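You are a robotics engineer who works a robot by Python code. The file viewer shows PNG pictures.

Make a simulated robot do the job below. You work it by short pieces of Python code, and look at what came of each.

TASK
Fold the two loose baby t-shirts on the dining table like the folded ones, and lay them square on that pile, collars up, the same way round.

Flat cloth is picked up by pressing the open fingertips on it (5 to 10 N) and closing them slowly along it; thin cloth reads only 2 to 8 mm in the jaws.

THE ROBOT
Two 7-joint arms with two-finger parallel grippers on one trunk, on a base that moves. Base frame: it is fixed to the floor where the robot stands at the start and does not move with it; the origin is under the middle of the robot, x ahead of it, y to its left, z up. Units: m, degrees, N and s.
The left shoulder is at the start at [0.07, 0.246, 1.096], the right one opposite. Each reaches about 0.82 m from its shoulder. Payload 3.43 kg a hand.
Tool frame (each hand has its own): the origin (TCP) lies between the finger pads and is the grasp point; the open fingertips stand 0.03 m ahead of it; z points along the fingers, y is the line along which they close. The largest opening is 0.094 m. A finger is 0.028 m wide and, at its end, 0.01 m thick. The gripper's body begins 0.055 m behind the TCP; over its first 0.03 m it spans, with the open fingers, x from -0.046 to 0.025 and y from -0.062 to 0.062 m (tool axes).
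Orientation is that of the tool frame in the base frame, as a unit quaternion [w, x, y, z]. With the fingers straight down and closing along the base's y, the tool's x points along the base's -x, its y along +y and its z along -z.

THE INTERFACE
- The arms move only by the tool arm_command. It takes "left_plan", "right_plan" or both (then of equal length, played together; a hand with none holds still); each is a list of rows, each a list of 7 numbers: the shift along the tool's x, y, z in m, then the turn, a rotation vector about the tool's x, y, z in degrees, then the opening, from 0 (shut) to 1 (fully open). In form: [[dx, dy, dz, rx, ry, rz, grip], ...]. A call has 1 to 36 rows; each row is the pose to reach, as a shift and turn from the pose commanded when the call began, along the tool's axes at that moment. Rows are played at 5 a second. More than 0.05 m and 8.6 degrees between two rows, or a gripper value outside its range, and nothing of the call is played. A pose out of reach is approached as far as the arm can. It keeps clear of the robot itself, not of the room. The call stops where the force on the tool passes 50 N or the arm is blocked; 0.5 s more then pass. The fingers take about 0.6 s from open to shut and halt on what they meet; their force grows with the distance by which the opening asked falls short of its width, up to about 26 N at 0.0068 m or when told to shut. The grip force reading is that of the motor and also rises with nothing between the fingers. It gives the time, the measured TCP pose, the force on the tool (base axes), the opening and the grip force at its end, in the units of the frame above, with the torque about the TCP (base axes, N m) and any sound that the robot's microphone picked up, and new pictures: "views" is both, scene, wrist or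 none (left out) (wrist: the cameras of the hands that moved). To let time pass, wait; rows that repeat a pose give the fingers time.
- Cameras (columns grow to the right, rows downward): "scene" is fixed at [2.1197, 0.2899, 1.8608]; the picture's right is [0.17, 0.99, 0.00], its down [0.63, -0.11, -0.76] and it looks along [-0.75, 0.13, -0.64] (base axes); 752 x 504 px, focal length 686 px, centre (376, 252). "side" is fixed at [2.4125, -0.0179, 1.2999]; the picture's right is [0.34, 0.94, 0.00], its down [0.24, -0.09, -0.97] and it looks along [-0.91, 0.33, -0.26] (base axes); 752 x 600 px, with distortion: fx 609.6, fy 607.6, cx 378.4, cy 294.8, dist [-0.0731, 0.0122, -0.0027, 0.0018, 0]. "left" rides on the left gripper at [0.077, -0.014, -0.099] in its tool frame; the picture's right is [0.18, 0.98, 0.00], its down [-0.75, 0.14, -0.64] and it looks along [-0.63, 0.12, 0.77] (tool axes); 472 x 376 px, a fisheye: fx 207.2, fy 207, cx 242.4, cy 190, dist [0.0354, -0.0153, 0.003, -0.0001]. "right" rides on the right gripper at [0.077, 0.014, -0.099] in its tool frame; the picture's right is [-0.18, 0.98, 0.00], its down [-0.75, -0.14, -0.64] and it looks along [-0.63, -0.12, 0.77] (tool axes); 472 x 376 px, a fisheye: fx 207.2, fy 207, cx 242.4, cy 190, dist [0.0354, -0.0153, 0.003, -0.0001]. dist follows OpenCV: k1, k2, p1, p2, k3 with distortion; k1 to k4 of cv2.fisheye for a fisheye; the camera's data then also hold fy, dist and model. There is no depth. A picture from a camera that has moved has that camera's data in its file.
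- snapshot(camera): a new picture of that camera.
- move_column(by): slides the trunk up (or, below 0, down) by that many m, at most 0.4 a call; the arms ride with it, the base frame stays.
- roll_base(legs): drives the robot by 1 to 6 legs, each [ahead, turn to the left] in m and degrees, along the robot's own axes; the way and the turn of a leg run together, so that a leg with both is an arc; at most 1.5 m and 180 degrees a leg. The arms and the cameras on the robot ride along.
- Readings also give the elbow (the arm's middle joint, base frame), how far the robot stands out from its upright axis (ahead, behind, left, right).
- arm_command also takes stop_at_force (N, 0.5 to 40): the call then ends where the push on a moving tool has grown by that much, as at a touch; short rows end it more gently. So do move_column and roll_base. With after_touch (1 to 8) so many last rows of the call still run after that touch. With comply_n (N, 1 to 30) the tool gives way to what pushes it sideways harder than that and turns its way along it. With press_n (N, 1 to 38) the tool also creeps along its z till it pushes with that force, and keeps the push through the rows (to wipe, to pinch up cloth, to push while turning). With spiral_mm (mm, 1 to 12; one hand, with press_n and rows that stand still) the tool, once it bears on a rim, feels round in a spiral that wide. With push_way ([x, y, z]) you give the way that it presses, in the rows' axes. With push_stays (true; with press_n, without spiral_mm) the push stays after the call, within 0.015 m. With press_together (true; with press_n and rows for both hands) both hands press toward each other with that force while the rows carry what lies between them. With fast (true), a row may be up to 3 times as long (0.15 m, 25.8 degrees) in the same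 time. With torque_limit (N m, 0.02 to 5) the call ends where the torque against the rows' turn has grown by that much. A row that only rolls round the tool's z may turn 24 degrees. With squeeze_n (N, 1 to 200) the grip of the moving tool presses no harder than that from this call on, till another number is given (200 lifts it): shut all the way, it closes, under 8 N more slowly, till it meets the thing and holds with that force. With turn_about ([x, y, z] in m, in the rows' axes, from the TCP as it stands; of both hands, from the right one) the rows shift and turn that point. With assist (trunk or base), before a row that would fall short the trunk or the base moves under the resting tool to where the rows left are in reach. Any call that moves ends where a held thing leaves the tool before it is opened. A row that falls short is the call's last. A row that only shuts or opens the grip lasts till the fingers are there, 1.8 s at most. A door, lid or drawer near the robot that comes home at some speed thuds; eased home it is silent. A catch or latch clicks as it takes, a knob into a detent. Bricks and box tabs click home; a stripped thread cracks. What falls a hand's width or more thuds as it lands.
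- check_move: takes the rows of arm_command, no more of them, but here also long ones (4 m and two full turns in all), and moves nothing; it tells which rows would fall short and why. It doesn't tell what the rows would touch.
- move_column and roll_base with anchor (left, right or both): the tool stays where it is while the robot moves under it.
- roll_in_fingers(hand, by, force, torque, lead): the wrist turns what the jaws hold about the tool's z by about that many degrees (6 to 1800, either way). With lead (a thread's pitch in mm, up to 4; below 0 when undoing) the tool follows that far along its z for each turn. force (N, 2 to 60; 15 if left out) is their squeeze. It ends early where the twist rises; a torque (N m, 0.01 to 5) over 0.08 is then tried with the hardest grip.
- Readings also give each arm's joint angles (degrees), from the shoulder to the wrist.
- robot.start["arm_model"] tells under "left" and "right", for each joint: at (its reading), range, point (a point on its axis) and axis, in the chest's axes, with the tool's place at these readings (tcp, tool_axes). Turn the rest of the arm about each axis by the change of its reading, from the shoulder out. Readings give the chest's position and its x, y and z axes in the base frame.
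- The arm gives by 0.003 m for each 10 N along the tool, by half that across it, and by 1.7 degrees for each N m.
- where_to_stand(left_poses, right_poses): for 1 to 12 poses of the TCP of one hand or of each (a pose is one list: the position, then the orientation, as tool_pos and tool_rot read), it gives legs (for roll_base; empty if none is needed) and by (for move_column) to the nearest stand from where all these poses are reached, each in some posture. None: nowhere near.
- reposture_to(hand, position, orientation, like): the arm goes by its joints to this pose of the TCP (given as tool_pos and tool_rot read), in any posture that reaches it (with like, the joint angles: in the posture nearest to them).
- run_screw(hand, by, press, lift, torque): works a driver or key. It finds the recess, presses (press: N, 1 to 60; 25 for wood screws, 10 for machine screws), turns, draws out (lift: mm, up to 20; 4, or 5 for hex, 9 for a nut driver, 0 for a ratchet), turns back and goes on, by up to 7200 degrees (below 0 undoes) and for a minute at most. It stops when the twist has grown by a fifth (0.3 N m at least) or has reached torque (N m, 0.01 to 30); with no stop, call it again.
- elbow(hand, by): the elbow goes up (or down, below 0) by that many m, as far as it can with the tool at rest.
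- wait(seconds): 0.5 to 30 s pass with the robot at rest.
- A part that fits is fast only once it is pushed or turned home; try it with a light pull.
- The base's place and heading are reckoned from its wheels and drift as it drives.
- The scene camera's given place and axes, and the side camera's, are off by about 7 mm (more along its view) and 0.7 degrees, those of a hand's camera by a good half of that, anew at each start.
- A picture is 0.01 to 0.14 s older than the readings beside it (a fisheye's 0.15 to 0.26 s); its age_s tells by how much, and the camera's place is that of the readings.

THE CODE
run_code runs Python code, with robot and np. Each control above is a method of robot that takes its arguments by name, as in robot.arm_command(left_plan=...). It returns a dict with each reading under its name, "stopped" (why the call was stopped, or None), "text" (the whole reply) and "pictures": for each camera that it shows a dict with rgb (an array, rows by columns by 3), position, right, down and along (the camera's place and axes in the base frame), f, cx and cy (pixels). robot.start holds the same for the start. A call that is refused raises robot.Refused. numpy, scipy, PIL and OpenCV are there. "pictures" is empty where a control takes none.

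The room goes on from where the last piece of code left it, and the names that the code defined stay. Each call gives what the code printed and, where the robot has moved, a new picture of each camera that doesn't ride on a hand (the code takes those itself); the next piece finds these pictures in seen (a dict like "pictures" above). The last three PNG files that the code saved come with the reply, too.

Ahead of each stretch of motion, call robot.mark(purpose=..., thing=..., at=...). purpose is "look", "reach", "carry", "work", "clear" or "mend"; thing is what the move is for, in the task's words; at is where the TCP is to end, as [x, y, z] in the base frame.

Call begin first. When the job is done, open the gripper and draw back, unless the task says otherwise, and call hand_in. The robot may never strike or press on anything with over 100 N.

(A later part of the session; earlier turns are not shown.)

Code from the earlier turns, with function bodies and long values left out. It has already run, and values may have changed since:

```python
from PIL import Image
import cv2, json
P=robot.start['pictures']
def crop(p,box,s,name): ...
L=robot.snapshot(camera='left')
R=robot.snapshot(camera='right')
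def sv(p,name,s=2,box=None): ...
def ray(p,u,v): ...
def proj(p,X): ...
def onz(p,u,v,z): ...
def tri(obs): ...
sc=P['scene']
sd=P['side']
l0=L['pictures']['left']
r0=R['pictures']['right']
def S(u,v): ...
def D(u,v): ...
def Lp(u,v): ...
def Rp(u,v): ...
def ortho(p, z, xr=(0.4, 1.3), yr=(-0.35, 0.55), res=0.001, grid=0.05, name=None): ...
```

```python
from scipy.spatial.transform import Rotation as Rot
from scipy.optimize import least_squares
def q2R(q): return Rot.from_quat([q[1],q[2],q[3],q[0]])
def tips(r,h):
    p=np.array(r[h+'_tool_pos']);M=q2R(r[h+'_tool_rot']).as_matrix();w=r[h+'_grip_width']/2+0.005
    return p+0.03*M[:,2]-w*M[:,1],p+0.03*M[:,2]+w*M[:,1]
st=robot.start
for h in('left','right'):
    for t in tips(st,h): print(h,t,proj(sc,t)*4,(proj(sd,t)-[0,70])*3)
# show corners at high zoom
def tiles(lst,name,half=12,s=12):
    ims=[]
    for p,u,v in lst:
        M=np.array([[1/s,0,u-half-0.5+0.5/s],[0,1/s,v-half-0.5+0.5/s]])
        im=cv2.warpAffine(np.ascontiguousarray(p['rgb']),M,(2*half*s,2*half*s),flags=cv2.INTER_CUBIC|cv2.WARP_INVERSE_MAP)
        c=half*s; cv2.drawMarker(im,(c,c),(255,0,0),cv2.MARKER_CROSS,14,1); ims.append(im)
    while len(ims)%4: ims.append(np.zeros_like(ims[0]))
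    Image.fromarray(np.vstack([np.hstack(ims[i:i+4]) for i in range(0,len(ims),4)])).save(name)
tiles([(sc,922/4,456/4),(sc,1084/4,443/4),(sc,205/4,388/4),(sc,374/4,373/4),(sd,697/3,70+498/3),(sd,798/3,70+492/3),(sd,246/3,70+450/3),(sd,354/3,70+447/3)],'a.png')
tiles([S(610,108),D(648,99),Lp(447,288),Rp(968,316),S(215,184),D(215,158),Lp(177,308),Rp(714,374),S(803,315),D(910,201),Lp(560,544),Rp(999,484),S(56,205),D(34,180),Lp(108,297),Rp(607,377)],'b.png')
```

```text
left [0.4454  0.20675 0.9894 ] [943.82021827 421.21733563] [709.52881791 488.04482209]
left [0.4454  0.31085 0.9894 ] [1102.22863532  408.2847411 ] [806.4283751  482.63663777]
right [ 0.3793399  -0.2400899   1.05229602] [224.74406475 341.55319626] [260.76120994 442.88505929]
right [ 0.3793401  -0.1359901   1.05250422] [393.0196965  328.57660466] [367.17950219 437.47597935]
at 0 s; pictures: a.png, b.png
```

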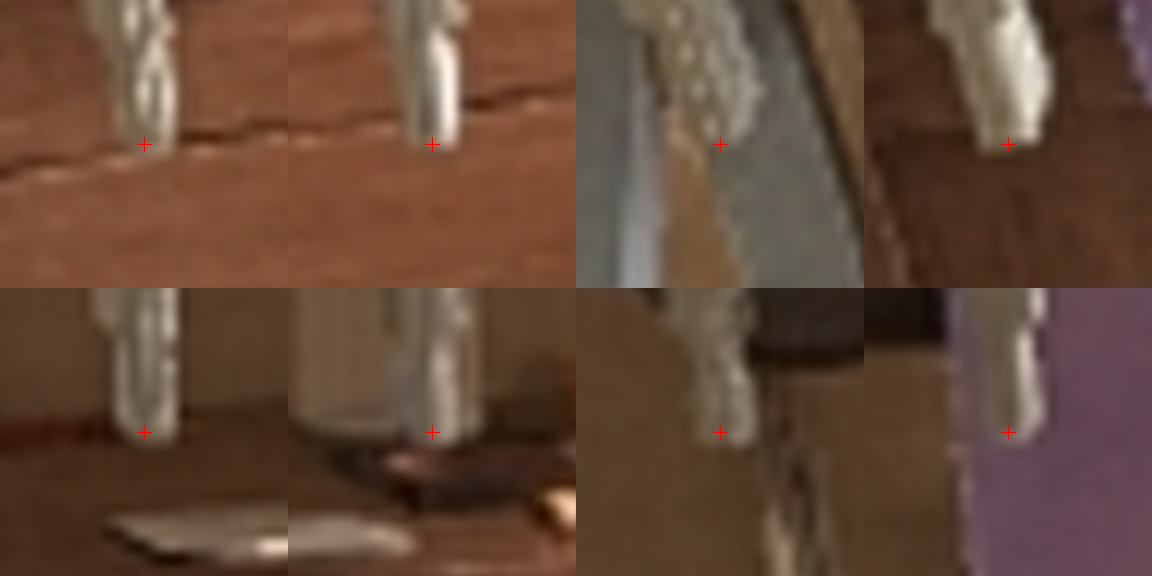

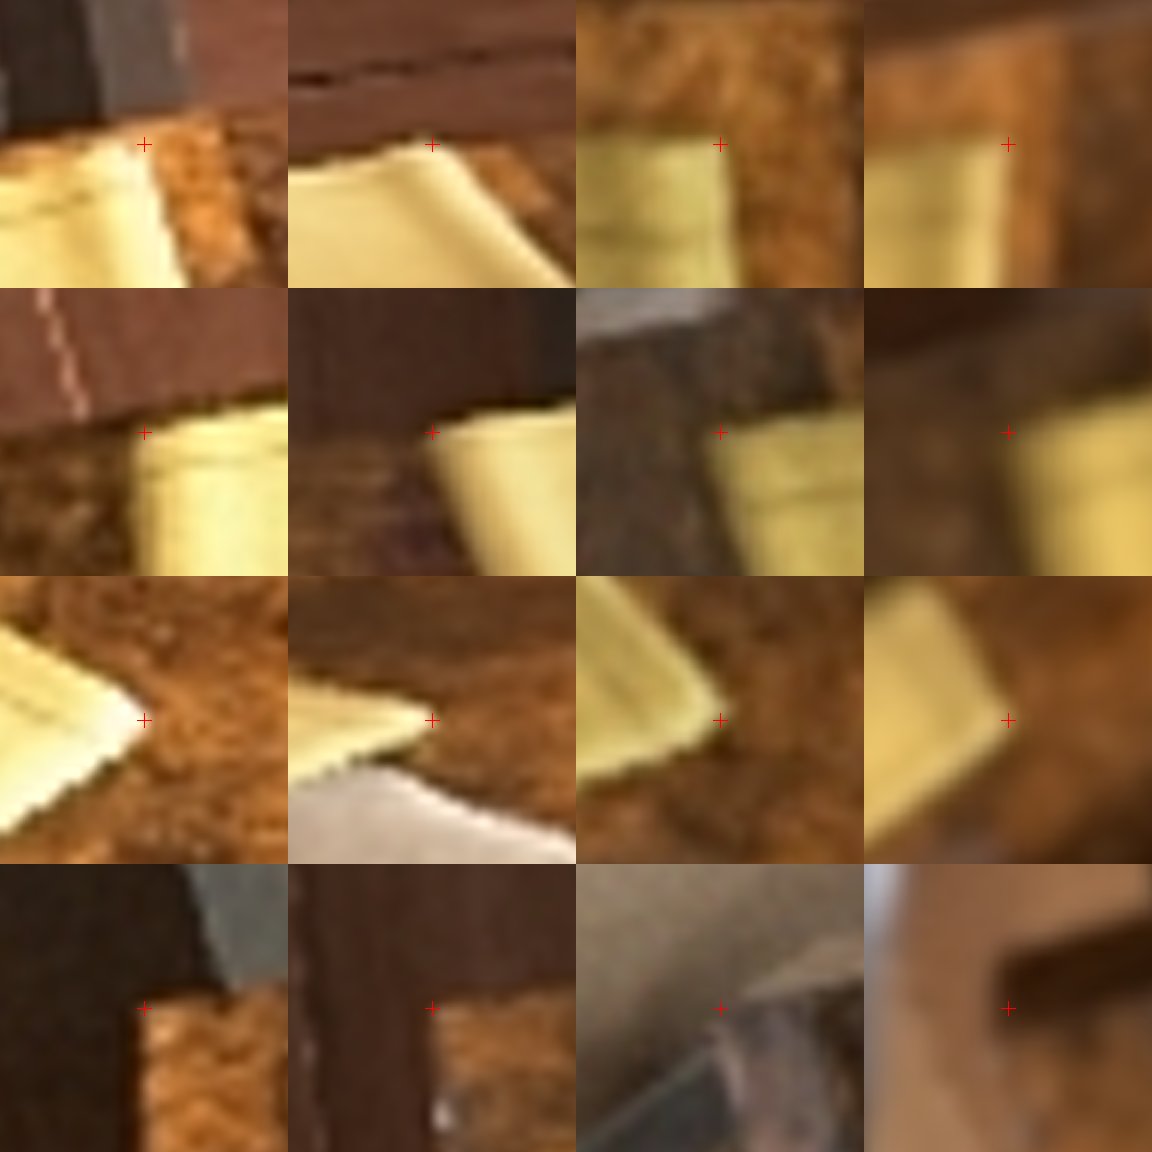

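```python
CAL={k:np.zeros(6) for k in('scene','side','left','right')}
def camname(p):
    if p.get('model')=='radial': return 'side'
    if p.get('model')!='fisheye': return 'scene'
    return p['name']
l0['name']='left'; r0['name']='right'
def corr(p,c=None):
    if c is None: c=CAL[camname(p)]
    M=np.stack([p['right'],p['down'],p['along']],1)
    U,_,Vt=np.linalg.svd(M); M=U@Vt
    M2=M@Rot.from_rotvec(c[3:]).as_matrix()
    q=dict(p); q['position']=np.array(p['position'])+M@c[:3]; q['right'],q['down'],q['along']=M2.T
    return q
KNOWN=[]  # (pic,u,v,X,sigma)
tl=tips(st,'left');tr=tips(st,'right');fx_=np.array([0.007,0,0])
for X,(u,v) in zip([*tl,*tr],[(922,459),(1084,446),(205,388),(374,376)]): KNOWN.append((sc,u/4,v/4,X+fx_,0.8))
for X,(u,v) in zip([*tl,*tr],[(697,500),(798,495),(247,453),(355,450)]): KNOWN.append((sd,u/3,70+v/3,X+fx_,0.8))
FREE=[ ([S(608,108),D(652,101),Lp(448,287),Rp(967,314)],0.006),
 ([S(212,186),D(214,160),Lp(174,309),Rp(714,374)],0.006),
 ([S(804,315),D(911,201),Lp(561,544),Rp(999,484)],0.004),
 ([S(716,260),D(805,171),Lp(512,487),Rp(984,455)],0.004),
 ([S(87,463),D(104,313),Lp(206,517)],0.004),
 ([S(158,368),D(176,253),Lp(208,473),Rp(711,521)],0.004),
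 ([S(55,205),D(34,180),Lp(107,299),Rp(607,379)],0.0),
 ([(sc,454,152),Lp(1141,360)],0.0),
 ([(sc,670,431),(sd,651,389)],0.0),
 ([S(940,84),D(1050,-40),Lp(698,596)],None)][:-1]
ZT_prior=[0.75,0.02]
def BA():
    names=list(CAL); X0=[tri([(corr(p),u,v) for p,u,v in o])[0] for o,_ in FREE]
    def f(x):
        C={n:x[6*i:6*i+6] for i,n in enumerate(names)}; zt=x[24]; r=[]
        cache={}
        def cp(p):
            if id(p) not in cache: cache[id(p)]=corr(p,C[camname(p)])
            return cache[id(p)]
        for n in names:
            s=1 if n in('scene','side') else 0.55
            r+=list(C[n][:3]/(np.array([0.005,0.005,0.01])*s))+list(C[n][3:]/np.radians(0.55*s))
        r.append((zt-ZT_prior[0])/ZT_prior[1])
        for p,u,v,X,s in KNOWN: r+=list((proj(cp(p),X)-[u,v])/s)
        for i,(o,dz) in enumerate(FREE):
            X=x[25+3*i:28+3*i]
            for p,u,v in o: r+=list((proj(cp(p),X)-[u,v])/0.7)
            if dz is not None: r.append((X[2]-zt-dz)/(0.002 if dz else 0.0007))
        return np.array(r)
    x0=np.concatenate([np.concatenate([CAL[n] for n in names]),[ZT_prior[0]],np.ravel(X0)])
    s=least_squares(f,x0,x_scale=0.01,loss='soft_l1')
    for i,n in enumerate(names): CAL[n]=s.x[6*i:6*i+6]; print(n,(CAL[n][:3]*1000).round(1),np.degrees(CAL[n][3:]).round(2))
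    print('zt',s.x[24],'rms',np.sqrt(np.mean(s.fun**2)),np.abs(s.fun).max())
    return s.x[24],s.x[25:].reshape(-1,3)
ZT,Xs=BA(); print(Xs.round(4))
def ortho(p,z,xr=(0.4,1.3),yr=(-0.35,0.55),res=0.001,grid=0.05,name=None,gamma=1.0,marks=()):
    p=corr(p)
    xs=np.arange(xr[1],xr[0],-res); ys=np.arange(yr[1],yr[0],-res)
    X,Y=np.meshgrid(xs,ys,indexing='ij')
    W=np.stack([X,Y,np.full_like(X,z)],-1)
    uv=(proj(p,W)-0.5).astype(np.float32)
    im=cv2.remap(np.ascontiguousarray(p['rgb']),uv[...,0],uv[...,1],cv2.INTER_CUBIC)
    if gamma!=1: im=(255*(im/255.)**gamma).astype(np.uint8)
    if grid:
        ov=im.copy()
        gx=np.arange(np.ceil(xr[0]/grid)*grid,xr[1],grid); gy=np.arange(np.ceil(yr[0]/grid)*grid,yr[1],grid)
        for x in gx:
            r=int(round((xr[1]-x)/res)); cv2.line(ov,(0,r),(im.shape[1],r),(0,255,255),1)
        for y in gy:
            c=int(round((yr[1]-y)/res)); cv2.line(ov,(c,0),(c,im.shape[0]),(0,255,255),1)
        im=cv2.addWeighted(ov,0.3,im,0.7,0)
        for x in gx:
            r=int(round((xr[1]-x)/res)); cv2.putText(im,'%.2f'%x,(2,r-2),0,0.42,(255,255,255),1)
        for y in gy:
            c=int(round((yr[1]-y)/res)); cv2.putText(im,'%.2f'%y,(c-14,12),0,0.4,(255,255,255),1)
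    for m in marks: cv2.drawMarker(im,(int(round((yr[1]-m[1])/res)),int(round((xr[1]-m[0])/res))),(255,0,0),cv2.MARKER_CROSS,12,1)
    if name: Image.fromarray(im).save(name)
    return im
ortho(sc,ZT+0.004,xr=(0.45,1.15),yr=(-0.3,0.45),name='o.png',res=0.0007);
ortho(l0,ZT+0.004,xr=(0.45,0.9),yr=(-0.3,0.45),name='o2.png',res=0.0007);
```

```text
scene [  0.4  -0.8 -10.9] [0.41 0.31 0.8 ]
side [ 0.2 -0.9  4.5] [ 0.39  0.32 -0.13]
left [-1.5 -0.  -3.1] [ 0.21  0.1  -0.07]
right [ 0.4 -0.3 -4.7] [ 0.07  0.03 -0.17]
zt 0.7594982566976557 rms 0.5394779783597247 1.9200312157078414
[[ 0.5042  0.1495  0.7654]
 [ 0.5408 -0.1155  0.7643]
 [ 0.7546  0.2678  0.7636]
 [ 0.6884  0.2156  0.7655]
 [ 0.8109 -0.1629  0.7639]
 [ 0.732  -0.1298  0.7662]
 [ 0.5336 -0.2174  0.7593]
 [ 0.3888  0.8507  0.7595]
 [ 1.4509  0.9818  0.7595]]
at 0 s; pictures: o.png, o2.png
```

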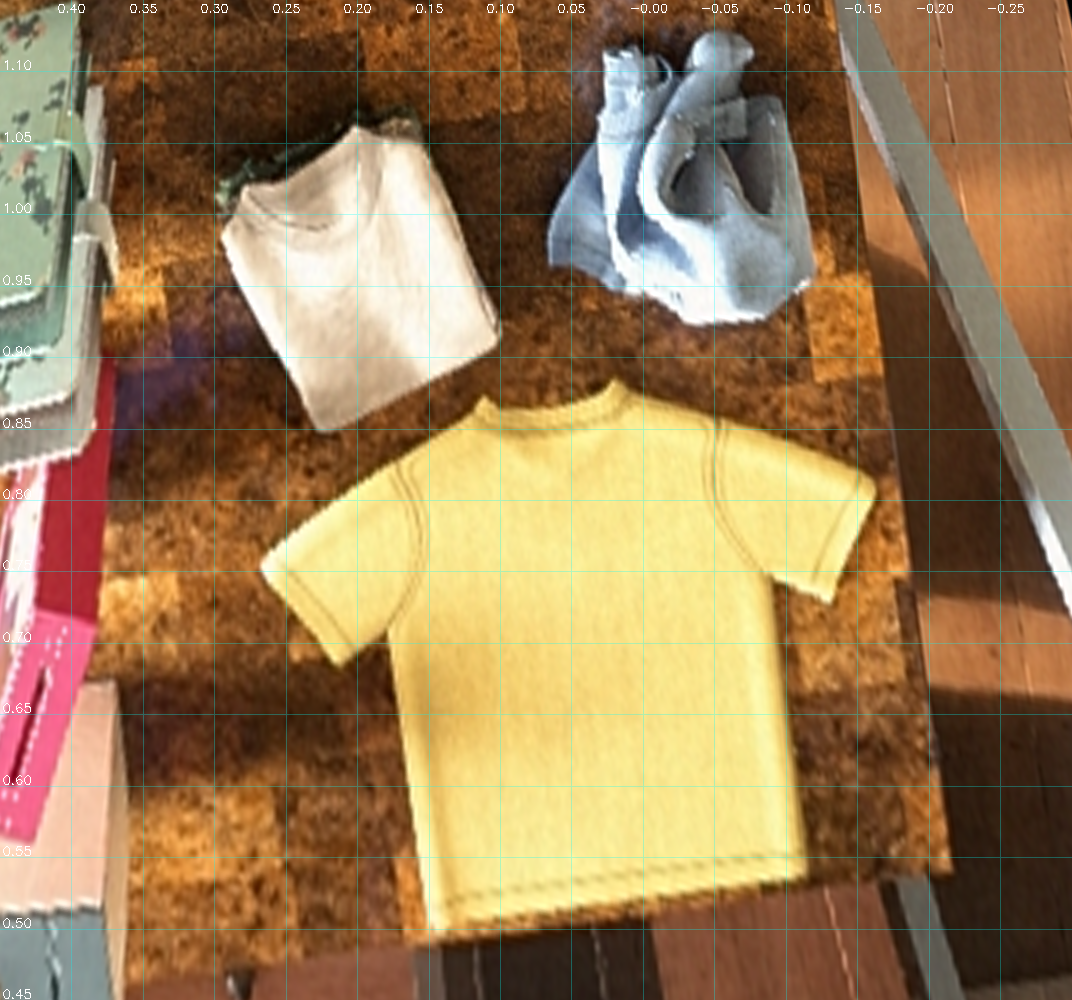

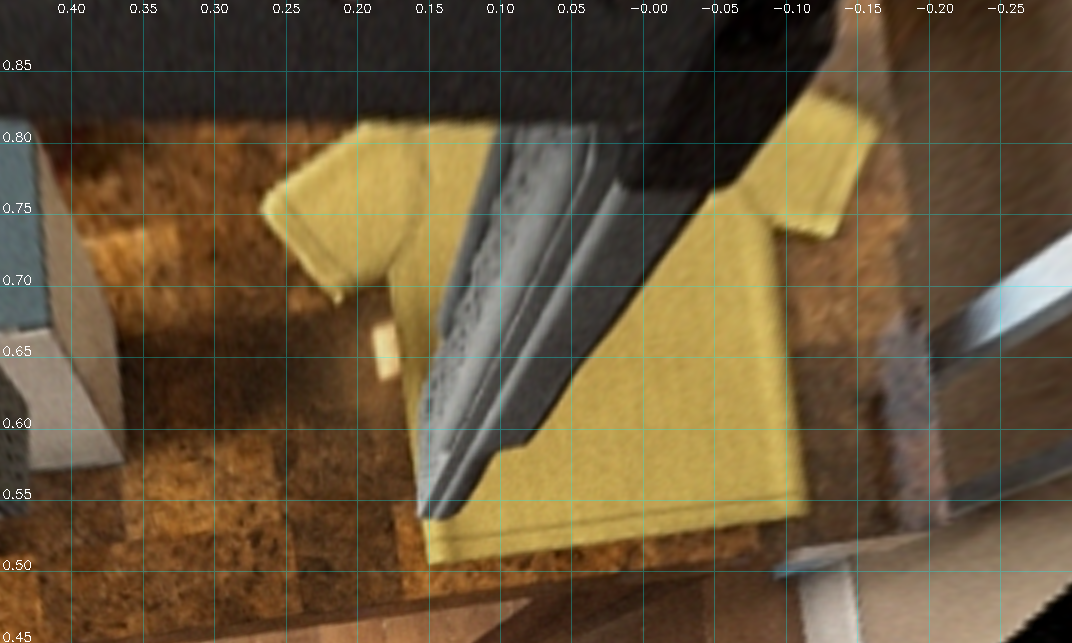

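```python
def T(*obs): return tri([(corr(p),u,v) for p,u,v in obs])
for n,a,b in [('nl',(750,420),(890,220)),('nr',(533,525),(657,290)),('fl',(880,560),(1060,290)),('fr',(636,683),(812,370)),('cl',(862,602),(1025,322)),('cr',(722,680),(897,372)),('g_fr',(650,712),(820,428)),('g_fl',(889,605),(1066,352)),('bluetop',(290,570),(365,232)),('bluehem',(472,592),(590,355)),('bluetip',(186,830),(280,518))]:
    X,e=T(S(*a),D(*b)); print(n,X.round(4),e)
sv(sc,'a.png',10,(195,265,305,355)); sv(sd,'b.png',12,(210,322,312,385)); sv(sc,'c.png',10,(95,300,200,390))
```

```text
nl [0.8892 0.2316 0.7979] [0.0011, 0.0011]
nr [0.9504 0.1053 0.7939] [0.0004, 0.0004]
fl [1.0155 0.2946 0.7937] [0.0006, 0.0006]
fr [1.0851 0.1604 0.7942] [0.001, 0.001]
cl [1.0331 0.2775 0.7836] [0.0055, 0.0055]
cr [1.0822 0.2024 0.7861] [0.0016, 0.0016]
g_fr [1.0768 0.1636 0.762 ] [0.0011, 0.0011]
g_fl [1.0196 0.2961 0.7622] [0.0011, 0.0011]
bluetop [ 1.0244 -0.0193  0.8574] [0.01, 0.01]
bluehem [0.9772 0.0688 0.7738] [0.0008, 0.0008]
bluetip [ 1.1175 -0.0744  0.7665] [0.0005, 0.0005]
at 0 s; pictures: a.png, b.png, c.png
```

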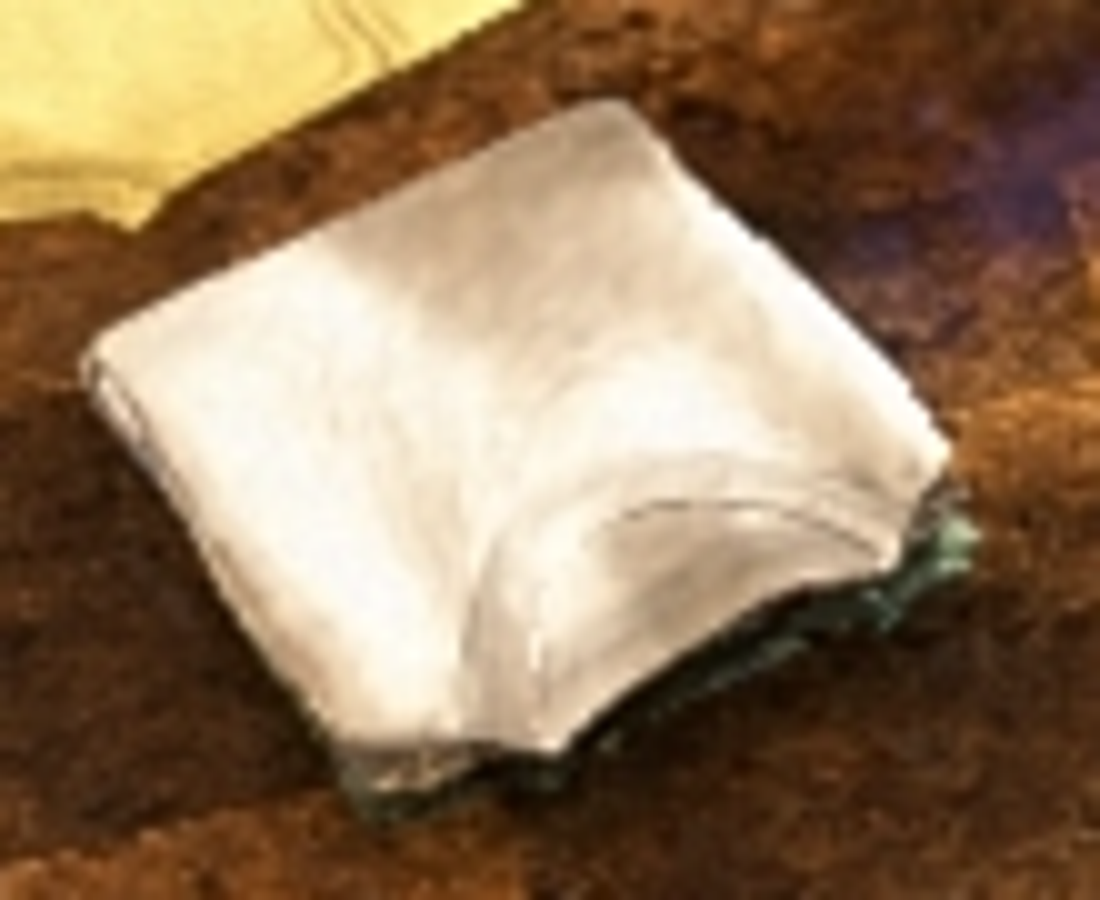

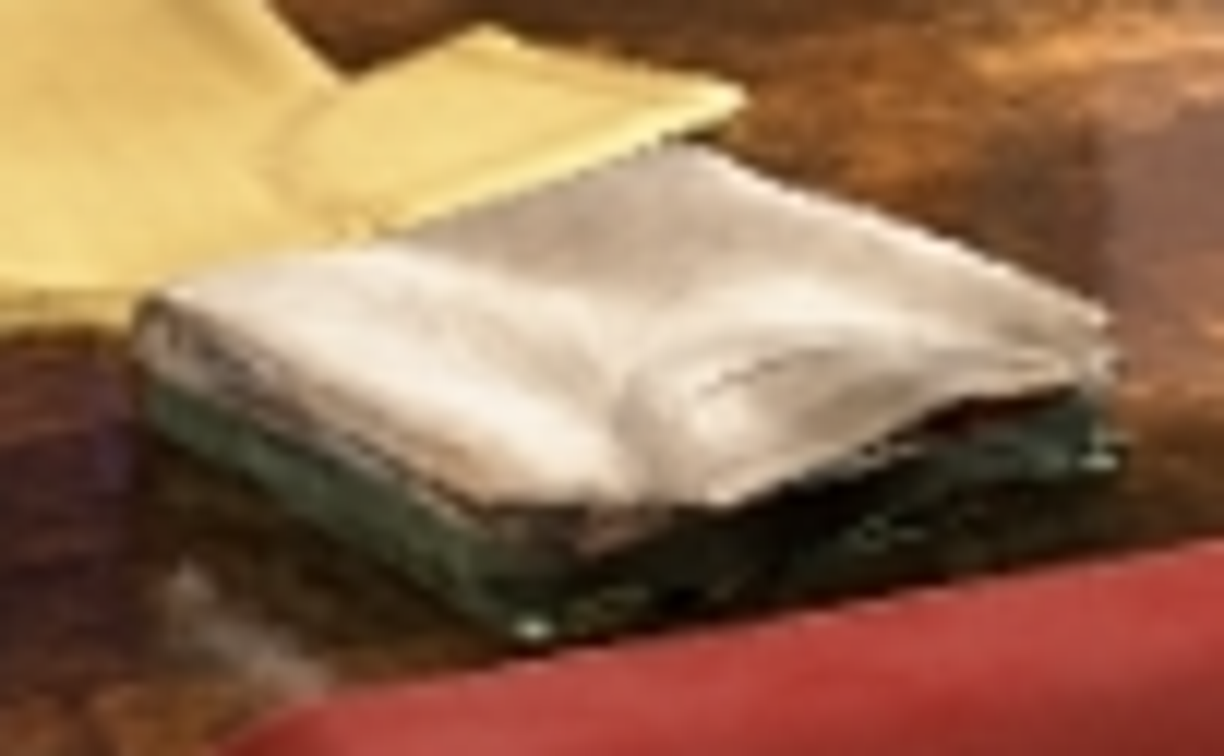

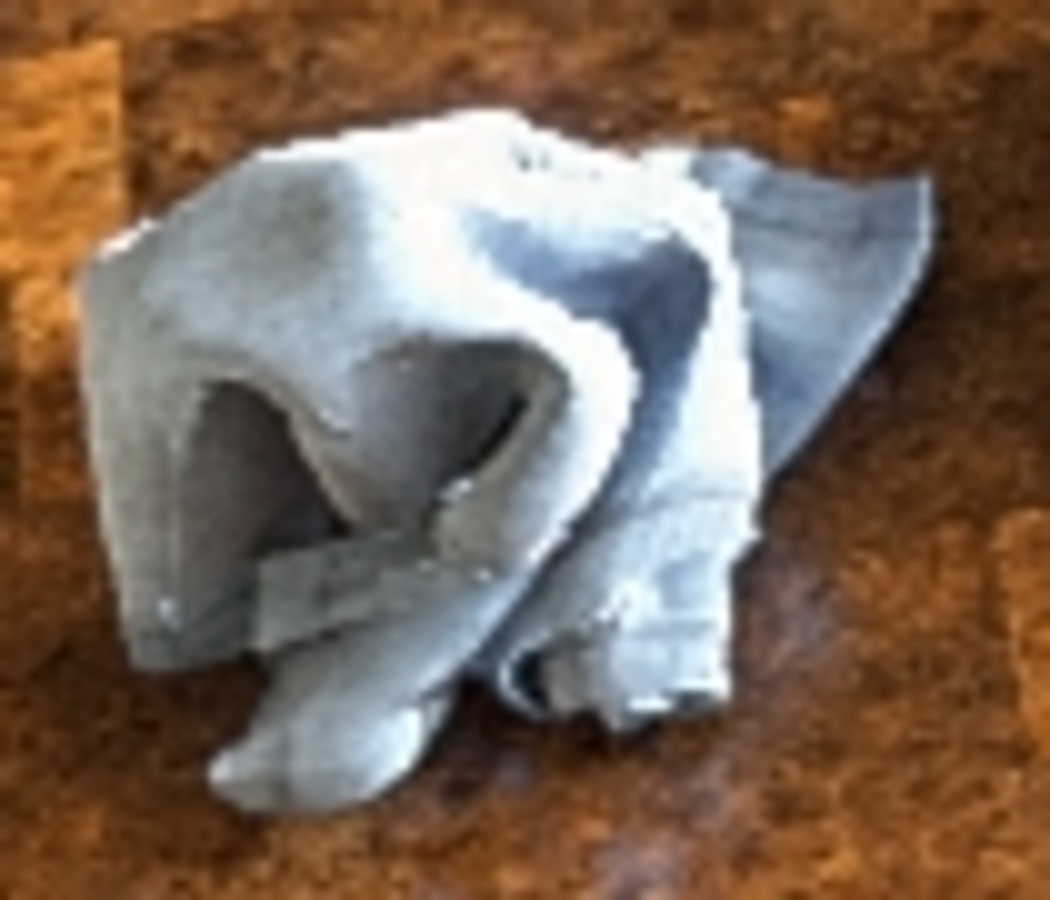

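```python
from scipy.spatial.transform import Slerp
AM=robot.start['arm_model']
def fk(h,q):
    m=AM[h]; R=np.eye(3); t=np.zeros(3); pts=[];axs=[]
    for i in range(7):
        p=np.array(m['point'][i]); a=np.array(m['axis'][i]); a=a/np.linalg.norm(a)
        pts.append(R@p+t); axs.append(R@a)
        Ri=Rot.from_rotvec(a*np.radians(q[i]-m['at'][i])).as_matrix()
        t=R@(p-Ri@p)+t; R=R@Ri
    return R@np.array(m['tcp'])+t, R@np.array(m['tool_axes']).T, np.array(pts), np.array(axs)
def chest(bx,by,hd,z=1.096): return np.array([bx,by,z]),Rot.from_euler('z',hd,degrees=True).as_matrix()
def ik(h,p,R,q0,ch,it=80):
    c,Rc=ch; p=Rc.T@(np.array(p)-c); R=Rc.T@R; q=np.array(q0,float); rg=np.array(AM[h]['range'])
    for k in range(it):
        pp,RR,pts,axs=fk(h,q)
        e=np.concatenate([p-pp,0.2*Rot.from_matrix(R@RR.T).as_rotvec()])
        if np.linalg.norm(e)<2e-4: break
        J=np.vstack([np.cross(axs,pp-pts).T,0.2*axs.T])
        w=np.clip(np.minimum(q-rg[:,0],rg[:,1]-q)/25,0.08,1)
        Jw=J*w; dq=w*(Jw.T@np.linalg.solve(Jw@Jw.T+2e-4*np.eye(6),e))
        dq*=min(1,0.2/np.abs(dq).max()); q=np.clip(q+np.degrees(dq),rg[:,0]+2,rg[:,1]-2)
    return q,np.linalg.norm(e),(Rc@pts.T).T+c
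def Rz(a): return Rot.from_euler('z',a,degrees=True).as_matrix()
def Rax(ax,a): ax=np.array(ax,float); return Rot.from_rotvec(ax/np.linalg.norm(ax)*np.radians(a)).as_matrix()
DOWN=np.diag([-1.,1,-1])
def ori(yaw,fwd=0,side=0):
    # yaw of the plain fingers-down pose; fwd: fingers lean toward yaw's ahead; side: fingers lean to its left
    return Rz(yaw)@Rax([1,0,0],side)@Rax([0,1,0],-fwd)@DOWN
def interp(keys,step=0.04,astep=7.5):
    out=[]
    for (p0,R0,g0),(p1,R1,g1) in zip(keys[:-1],keys[1:]):
        rv=Rot.from_matrix(R0.T@R1).as_rotvec()
        n=max(1,int(np.ceil(max(np.linalg.norm(np.array(p1)-p0)/step,np.degrees(np.linalg.norm(rv))/astep))))
        for i in range(1,n+1):
            s=i/n; out.append((np.array(p0)*(1-s)+np.array(p1)*s,R0@Rot.from_rotvec(rv*s).as_matrix(),g0*(1-s)+g1*s))
    return out
def simk(h,keys,q0,ch,verbose=True):
    q=np.array(q0,float)
    for a,b in zip(keys[:-1],keys[1:]):
        worst=0
        for p,R,g in interp([a,b]):
            q,e,pts=ik(h,p,R,q,ch); worst=max(worst,e)
        if verbose: print(h[0],np.round(b[0],3),'err %.3f'%worst,q.round(0),'elb',pts[3].round(2),'wr',pts[5].round(2))
    return q
# yellow shirt frame
A=7.8; U=Rz(A)[:,0]; V=Rz(A)[:,1]; O=np.array([0.5225,0.017,0])
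def Y(u,v,z=0): return O+u*U+v*V+np.array([0,0,ZT+z])
for X in Xs[:6]: print(np.round([(X-O)@U,(X-O)@V],3))
for X in [(0.872,0.112,0),(0.885,0.021,0),(0.712,0.178,0),(0.747,-0.088,0)]: X=np.array(X);print(np.round([(X-O)@U,(X-O)@V],3))
ch=chest(0.30,0.027,10)
k0=lambda h:(ch[0]+ch[1]@fk(h,AM[h]['at'])[0],ch[1]@fk(h,AM[h]['at'])[1],1)
def tcp(tip,R): return np.array(tip)-0.03*R[:,2]
def K(tip,R,g=0): return (tcp(tip,R),R,g)
ql=simk('left',[k0('left'),K(Y(.035,-.118),ori(A)),K(Y(.035,-.03,.015),ori(A,0,-45)),K(Y(.26,.2),ori(A)),K(Y(.26,-.04,.015),ori(A,0,45))],AM['left']['at'],ch)
qr=simk('right',[k0('right'),K(Y(.26,-.2),ori(A)),K(Y(.26,.04,.015),ori(A,0,-45)),K(Y(.035,.118),ori(A)),K(Y(.035,.03,.015),ori(A,0,45))],AM['right']['at'],ch)
```

```text
[-0.     0.134]
[ 0.    -0.134]
[0.264 0.217]
[0.191 0.174]
[ 0.261 -0.217]
[ 0.188 -0.174]
[0.359 0.047]
[ 0.36  -0.045]
[0.21  0.134]
[ 0.208 -0.134]
l [ 0.573 -0.095  0.789] err 0.000 [102. -21.  66.  95. -61. -72. 129.] elb [0.6  0.2  1.14] wr [ 0.57 -0.1   0.98]
l [0.558 0.013 0.796] err 0.000 [ 101.   21.   47.  134. -158.  -23.  164.] elb [0.58 0.41 1.13] wr [0.54 0.15 0.93]
l [0.753 0.25  0.789] err 0.004 [ 132.  -21.    2.  101. -162.   35.  163.] elb [0.56 0.22 1.25] wr [0.75 0.25 0.98]
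l [ 0.788 -0.008  0.796] err 0.278 [ 138.  -21.   11.   86. -162.   47.  170.] elb [0.54 0.21 1.28] wr [0.81 0.18 1.08]
r [ 0.807 -0.146  0.789] err 0.000 [ 116.   48.   38.  108.   81.   65. -146.] elb [ 0.64 -0.37  1.17] wr [ 0.81 -0.15  0.98]
r [0.772 0.113 0.796] err 0.000 [  91.  -21.   51.   51.   55.  129. -157.] elb [ 0.65 -0.03  1.08] wr [0.75 0.25 0.93]
r [0.541 0.139 0.789] err 0.000 [119. -12.  56. 116.  92.  51. -79.] elb [ 0.64 -0.08  1.22] wr [0.54 0.14 0.98]
r [0.556 0.03  0.796] err 0.013 [107.  44.  33. 142.   8.  17. -39.] elb [ 0.66 -0.35  1.13] wr [ 0.58 -0.1   0.93]
at 0 s; pictures: none, as the robot has not moved
```

```python
print(T((sc,448/4,92/4),(sd,396/3,70+346/3)),T((sc,766/4,262/4),(sd,577/3,70+466/3)),T((sc,425/4,360/4),(sd,352/3,70+519/3)))
def ik(h,p,R,q0,ch,it=60,ns=12):
    c,Rc=ch; p=Rc.T@(np.array(p)-c); R=Rc.T@R; q=np.array(q0,float); rg=np.array(AM[h]['range'])
    for k in range(it):
        pp,RR,pts,axs=fk(h,q)
        e=np.concatenate([p-pp,0.2*Rot.from_matrix(R@RR.T).as_rotvec()])
        if np.linalg.norm(e)<2e-4 and k>ns: break
        J=np.vstack([np.cross(axs,pp-pts).T,0.2*axs.T])
        w=np.clip(np.minimum(q-rg[:,0],rg[:,1]-q)/15,0.3,1)
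        Jw=J*w; dq=w*(Jw.T@np.linalg.solve(Jw@Jw.T+1e-4*np.eye(6),e))
        dq*=min(1,0.2/np.abs(dq).max())
        if k<ns:
            n=np.linalg.svd(J)[2][-1]
            g=np.exp(-(q-rg[:,0])/15)-np.exp(-(rg[:,1]-q)/15)
            g[5]+=0.5*np.sign(q[5])*np.exp(-abs(q[5])/15)
            dq+=n*np.clip(0.3*(n@g),-0.02,0.02)
        q=np.clip(q+np.degrees(dq),rg[:,0]+2,rg[:,1]-2)
    return q,np.linalg.norm(e),(Rc@pts.T).T+c
ql=simk('left',[k0('left'),K(Y(.035,-.118),ori(A)),K(Y(.035,-.03,.015),ori(A,0,-45)),K(Y(.26,.2),ori(A)),K(Y(.26,-.04,.015),ori(A,0,45))],AM['left']['at'],ch)
qr=simk('right',[k0('right'),K(Y(.26,-.2),ori(A)),K(Y(.26,.04,.015),ori(A,0,-45)),K(Y(.035,.118),ori(A)),K(Y(.035,.03,.015),ori(A,0,45))],AM['right']['at'],ch)
print('hem fold')
ql2=simk('left',[K(Y(.26,-.04,.015),ori(A,0,45)),K(Y(.015,.05),ori(A-90,0,0)),K(Y(.33,.05,.03),ori(A-90,0,-30))],ql,ch)
qr2=simk('right',[K(Y(.035,.03,.015),ori(A,0,45)),K(Y(.015,-.05),ori(A+90,0,0)),K(Y(.33,-.05,.03),ori(A+90,0,30))],qr,ch)
```

```text
(array([ 0.13008443, -0.09473823,  1.13787865]), [0.0002, 0.0002]) (array([0.11738694, 0.09907249, 0.98731707]), [0.0016, 0.0016]) (array([ 0.12433353, -0.16134864,  0.93753247]), [0.0007, 0.0007])
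l [ 0.573 -0.095  0.789] err 0.000 [ 79. -13.  77.  95. -72. -97. 138.] elb [0.61 0.23 1.04] wr [ 0.57 -0.1   0.98]
l [0.558 0.013 0.796] err 0.000 [  52.   40.   87.  134. -118.  -53.  106.] elb [0.48 0.48 0.95] wr [0.54 0.15 0.93]
l [0.753 0.25  0.789] err 0.000 [ 86.  40.  77. 101. -70. -89.  86.] elb [0.53 0.49 1.07] wr [0.75 0.25 0.98]
l [ 0.788 -0.008  0.796] err 0.192 [  68.  -21.   90.   21.  -65. -157.  125.] elb [0.59 0.19 1.  ] wr [0.86 0.04 0.9 ]
r [ 0.807 -0.146  0.789] err 0.000 [ 109.   53.   47.  108.   73.   72. -148.] elb [ 0.63 -0.38  1.14] wr [ 0.81 -0.15  0.98]
r [0.772 0.113 0.796] err 0.000 [  90.  -20.   52.   51.   52.  130. -158.] elb [ 0.65 -0.04  1.08] wr [0.75 0.25 0.93]
r [0.541 0.139 0.789] err 0.000 [ 76.   7.  78. 116.  41. 102. -98.] elb [ 0.69 -0.16  1.02] wr [0.54 0.14 0.98]
r [0.556 0.03  0.796] err 0.018 [  59.   65.   78.  142.   43.   39. -106.] elb [ 0.58 -0.43  1.01] wr [ 0.58 -0.1   0.92]
hem fold
l [0.531 0.069 0.789] err 0.133 [  75.   20.   77.  131.  -80. -103.   53.] elb [0.58 0.4  1.02] wr [0.53 0.07 0.98]
l [0.858 0.113 0.815] err 0.022 [  81.  -16.   79.   15.  -25. -128.  -15.] elb [0.6  0.2  1.04] wr [0.92 0.14 0.99]
r [ 0.544 -0.031  0.789] err 0.029 [ 128.    9.   39.  142.   69.   41. -155.] elb [ 0.65 -0.19  1.26] wr [ 0.56 -0.02  0.98]
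r [0.871 0.014 0.815] err 0.358 [  90.   12.   64.   49.   90.  112. -170.] elb [ 0.7  -0.19  1.08] wr [0.95 0.01 0.98]
at 0 s; pictures: none, as the robot has not moved
```

```python
robot.mark(purpose='reach',thing='yellow baby t-shirt',at=[0.80,-0.14,0.79])
r=robot.roll_base(legs=[[0.302,10]])
print(r['text'])
cur=r
def snap(c):
    p=robot.snapshot(camera=c)['pictures'][c]; p['name']=c; return p
l1=snap('left'); r1=snap('right')
sv(l1,'l.png',2.5); sv(r1,'r.png',2.5)
```

```text
clock: 2.2
left_tool_pos: [0.6921, 0.3574, 1.0205]
left_tool_rot: [0.001, -0.086, 0.996, 0.001]
left_contact_force: [-0.2, -0.2, 0.2]
left_ft_torque: [0.02, -0.02, -0.01]
left_grip_width: 0.0941
left_grasp_force: 0.1
left_joint angles: [150.7, 52.5, 38.6, 113.8, -30.1, -96.2, 71.8]
left_elbow: [0.4, 0.516, 1.251]
right_tool_pos: [0.7045, -0.0936, 1.0831]
right_tool_rot: [0.001, -0.087, 0.996, 0.001]
right_contact_force: [-0.3, -0.2, -0.1]
right_ft_torque: [0.03, -0.02, -0.02]
right_grip_width: 0.0941
right_grasp_force: 0.1
right_joint angles: [153.2, 50.7, 53.5, 121.0, 95.9, 105.9, -156.8]
right_elbow: [0.553, -0.392, 1.268]
trunk travel left (down, up): [-0.676, 0.164]
robot x, y, heading: [0.3034, 0.0244, 9.8]
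stands out: [0.5, 0.27, 0.54, 0.53]
chest position: [0.2982, 0.0255, 1.0962]
chest axes: [[0.9849, 0.1732, 0.002], [-0.1732, 0.9849, 0.0004], [-0.0019, -0.0007, 1.0]]
at 2 s; pictures: scene, side, l.png, r.png
```

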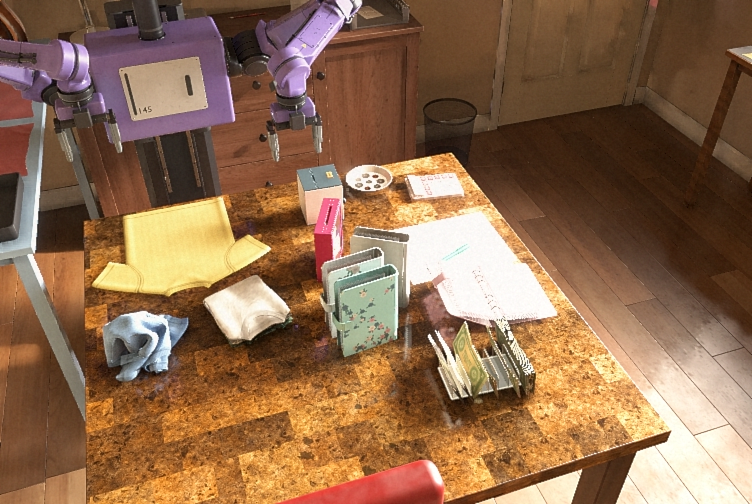

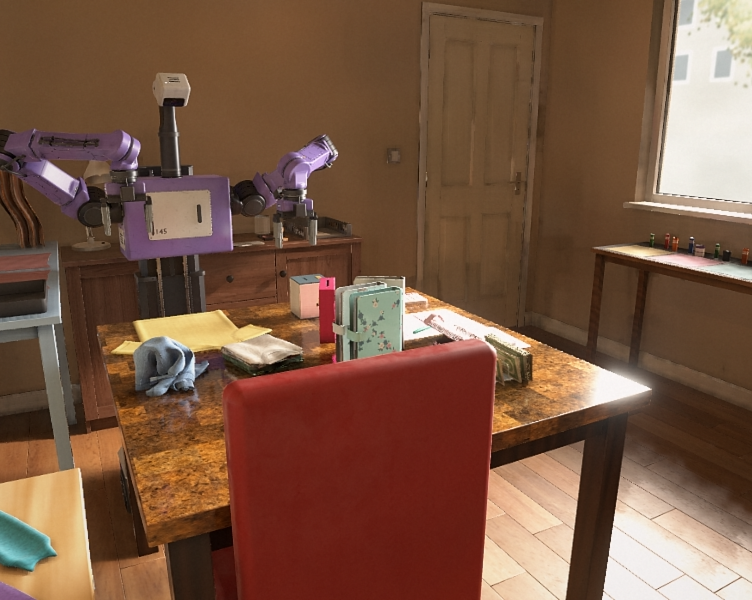

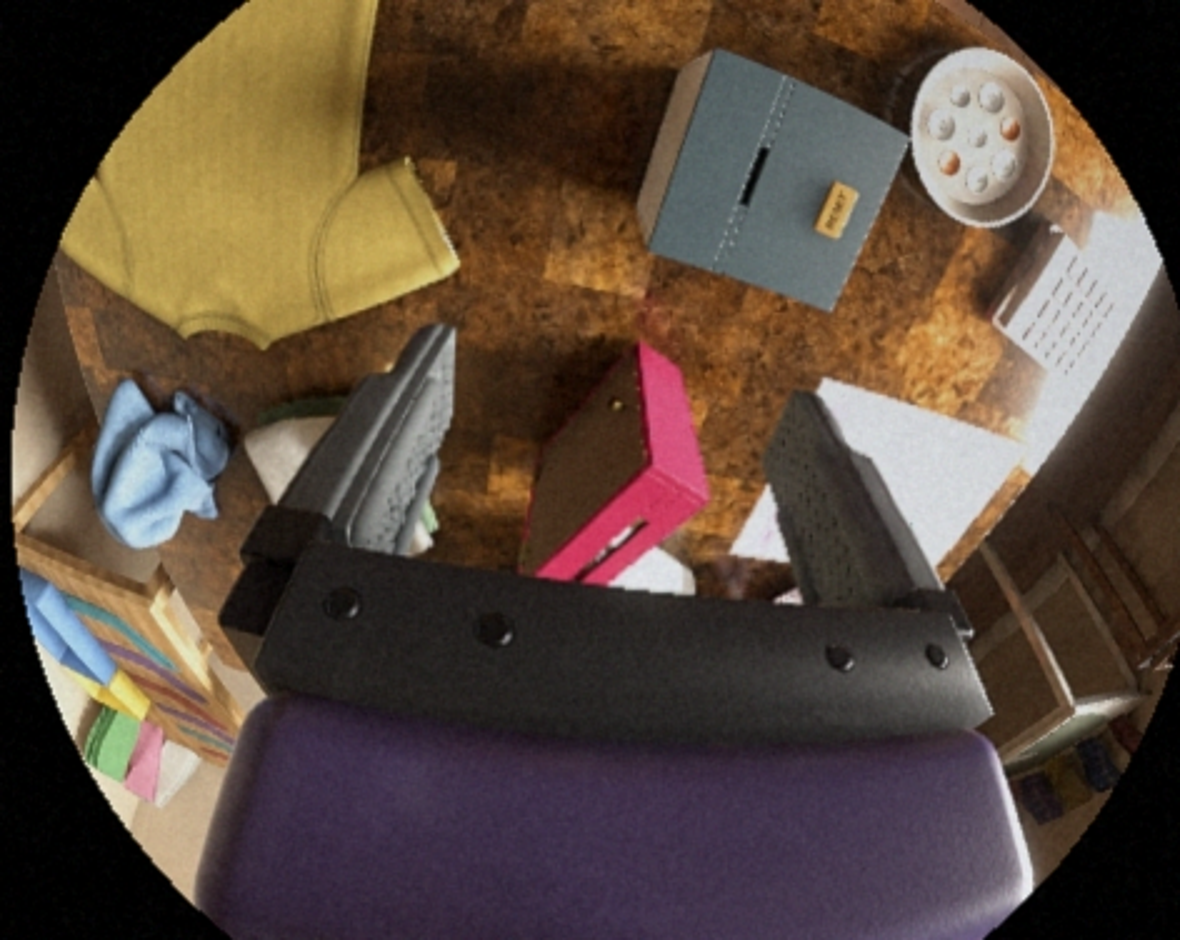

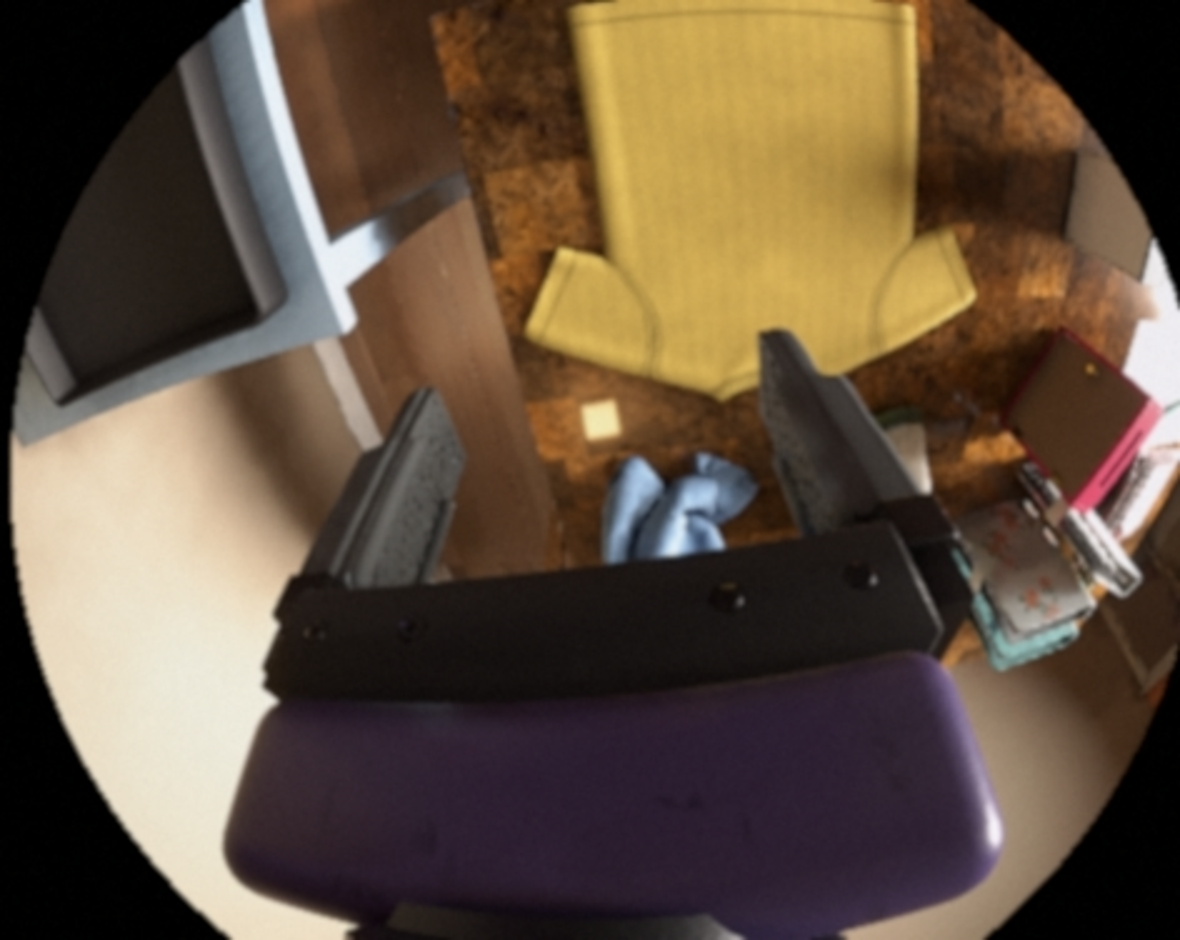

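```python
print(seen['scene']['position'],seen['scene']['along'])
def L1(u,v): return (l1,u/2.5,v/2.5)
def R1(u,v): return (r1,u/2.5,v/2.5)
def uvz(X): X=np.array(X); return np.round([(X-O)@U,(X-O)@V,X[2]-ZT],4)
def gz(o,z): return onz(corr(o[0]),o[1],o[2],z)
for n,o in [('L cuff top',L1(460,267)),('L cuff bot',L1(409,158)),('L pit',L1(358,176)),('collar L',L1(264,351)),('collarR',L1(187,338)),
  ('hemR',R1(568,6)),('hemL',R1(915,7)),('R cuff top',R1(526,335)),('R cuff bot',R1(558,247)),('L cuff top',R1(977,298)),('L cuff bot',R1(950,229)),('collarR',R1(722,403))]:
    print(n,uvz(gz(o,ZT+0.004)))
print('blue table corner',T(R1(355,327),(sc,34,249),(sd,61,313)))
print('money box',T(L1(716,50),S(905,0)),T(L1(648,248),S(940,84)),'pink',T(L1(645,470),S(1015,113)))
def pose(h,r=None):
    r=r or cur; return np.array(r[h+'_tool_pos']),q2R(r[h+'_tool_rot']).as_matrix()
def rows(h,path,base=None):
    p0,R0=base or pose(h)
    return [[*map(float,R0.T@(np.array(p)-p0)),*map(float,np.degrees(Rot.from_matrix(R0.T@R).as_rotvec())),float(np.clip(g,0,1))] for p,R,g in path]
def chk(l=None,r=None):
    kw={}
    if l: kw['left_plan']=rows('left',l)
    if r: kw['right_plan']=rows('right',r)
    try: t=robot.check_move(**kw)['text']
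    except robot.Refused as e: t='REFUSED '+str(e)
    print(t); return t
chk([K(Y(.035,-.118,.04),ori(A)),K(Y(.035,-.118),ori(A)),K(Y(.035,-.07,.04),ori(A,0,-15)),K(Y(.035,-.03,.015),ori(A,0,-45))],
    [K(Y(.25,-.195,.04),ori(A-25)),K(Y(.25,-.195),ori(A-25)),K(Y(.25,-.07,.11),ori(A,0,-10)),K(Y(.25,.04,.015),ori(A+25,0,-35))]);
```

```text
[2.1197 0.2899 1.8608] [-0.7533  0.1314 -0.6444]
L cuff top [0.2615 0.2161 0.004 ]
L cuff bot [0.1872 0.1711 0.004 ]
L pit [0.2028 0.1342 0.004 ]
collar L [0.3565 0.0427 0.004 ]
collarR [ 0.3529 -0.0469  0.004 ]
hemR [-0.0019 -0.137   0.004 ]
hemL [-0.0015  0.1327  0.004 ]
R cuff top [ 0.2622 -0.2201  0.004 ]
R cuff bot [ 0.188 -0.177  0.004]
L cuff top [0.2621 0.2174 0.004 ]
L cuff bot [0.1932 0.1726 0.004 ]
collarR [ 0.3589 -0.0491  0.004 ]
blue table corner (array([ 0.75685541, -0.27541271,  0.85926729]), [0.0024, 0.0062, 0.0063])
money box (array([0.57219421, 0.35957659, 0.87319722]), [0.001, 0.001]) (array([0.67198473, 0.37022418, 0.87124732]), [0.0009, 0.0009]) pink (array([0.77077292, 0.40778681, 0.91166953]), [0.0012, 0.0012])
every row is in reach
at 2 s; pictures: scene, side
```

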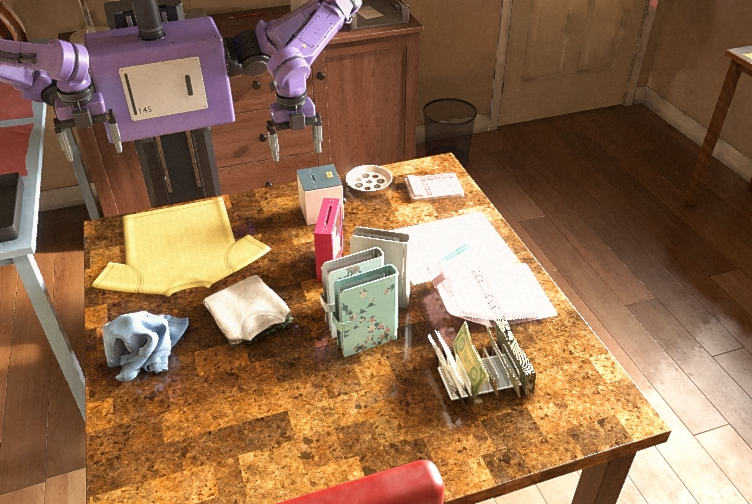

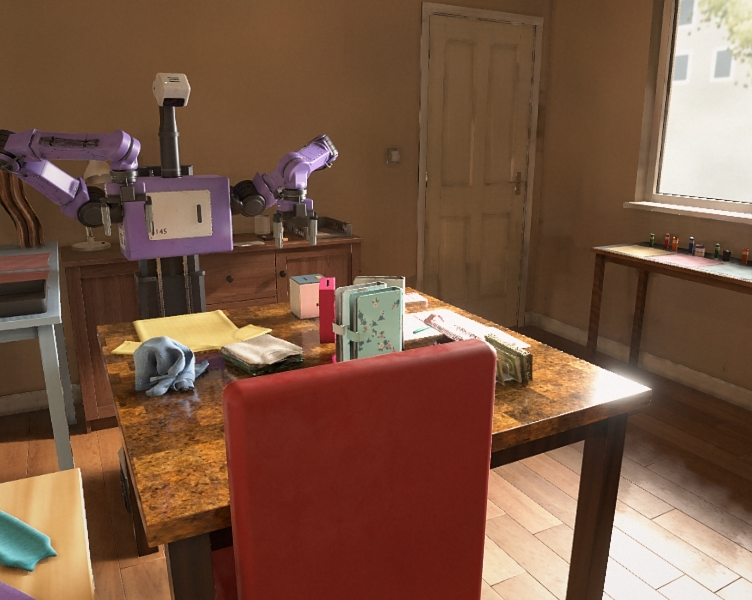

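```python
from scipy.interpolate import PchipInterpolator, CubicSpline
from scipy.spatial.transform import RotationSpline
GW=0.0941
GRIP={'left':1.0,'right':1.0}
def here(h): p,R=pose(h); return (p,R,GRIP[h])
def spl(keys,n,ts=None,ease=0.6):
    Ps=np.array([k[0] for k in keys]); Rs=Rot.from_matrix([k[1] for k in keys]); G=[k[2] for k in keys]
    if ts is None:
        d=[max(np.linalg.norm(Ps[i+1]-Ps[i])/0.045,np.degrees((Rs[i].inv()*Rs[i+1]).magnitude())/8,0.3) for i in range(len(keys)-1)]
        ts=np.concatenate([[0],np.cumsum(d)])
    ts=np.array(ts,float); ts=ts/ts[-1]
    s=np.arange(1,n+1)/n; s=s-ease*np.sin(2*np.pi*s)/(2*np.pi); s=np.clip(s,0,1)
    Pp=PchipInterpolator(ts,Ps)(s); Rr=Slerp(ts,Rs)(s).as_matrix(); Gg=np.interp(s,ts,G)
    return list(zip(Pp,Rr,Gg))
def steps(h,path):
    p,R=pose(h); m=a=0
    for q,Q,g in path:
        m=max(m,np.linalg.norm(q-p)); a=max(a,np.degrees(Rot.from_matrix(R.T@Q).magnitude())); p,R=q,Q
    return round(m,3),round(a,1)
def tipof(h,r=None): p,R=pose(h,r); return p+0.03*R[:,2]
def show(r):
    print('t',r['clock'],'stopped',r['stopped'])
    for h in('left','right'):
        print(' ',h,'tip',tipof(h,r).round(4),'uvz',uvz(tipof(h,r)),'F',r[h+'_contact_force'],'w',r[h+'_grip_width'],'gf',r[h+'_grasp_force'],'q',np.round(r[h+'_joint angles']).astype(int).tolist(),'elb',r[h+'_elbow'])
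    ex=[l for l in r['text'].split('\n') if not l.startswith(('clock','left_','right_','trunk','robot x','stands','chest'))]
    if ex: print('  ',ex)
def go(l=None,r=None,**kw):
    global cur
    if l: kw['left_plan']=rows('left',l)
    if r: kw['right_plan']=rows('right',r)
    res=robot.arm_command(**kw); cur=res
    if l: GRIP['left']=l[-1][2]
    if r: GRIP['right']=r[-1][2]
    show(res); return res
def wr(names=('left','right'),s=2.2):
    global pl,pr
    pl=snap('left'); pr=snap('right')
    if 'left' in names: sv(pl,'l.png',s)
    if 'right' in names: sv(pr,'r.png',s)
g0=0.036/GW
RL=ori(A,0,3); RR=ori(A-30,0,3)
pL=Y(.035,-.119); pR=Y(.246,-.191)
up=np.array([0,0,1.])
pathL=spl([here('left'),K(Y(.05,-.04,.085),RL,0.5),K(pL+0.03*up,RL,g0)],18)
pathR=spl([here('right'),K(pR+0.12*up,RR,0.5),K(pR+0.03*up,RR,g0)],18)
print(steps('left',pathL),steps('right',pathR))
if 'every row' in chk(pathL,pathR):
    robot.mark(purpose='reach',thing='yellow t-shirt: right hem edge and right sleeve',at=list(tcp(pR,RR)))
    go(pathL,pathR); wr()
```

```text
(np.float64(0.045), np.float64(0.4)) (np.float64(0.025), np.float64(4.1))
every row is in reach
t 7.0 stopped None
  left tip [ 0.5751 -0.0958  0.7894] uvz [ 0.0368 -0.1188  0.0299] F [0.2, 0.2, 0.0] w 0.0378 gf 0.2 q [99, -20, 71, 94, -57, -84, 133] elb [0.605, 0.204, 1.131]
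  right tip [ 0.7935 -0.1384  0.7882] uvz [ 0.2474 -0.1907  0.0287] F [0.3, -0.1, 0.4] w 0.035 gf 0.1 q [119, 53, 40, 114, 79, 67, -115] elb [0.623, -0.39, 1.171]
   ["left joints allow a turn about the tool's z of: [320.0, -40.0]", "right joints allow a turn about the tool's z of: [290.0, -50.0]"]
at 7 s; pictures: scene, side, l.png, r.png
```

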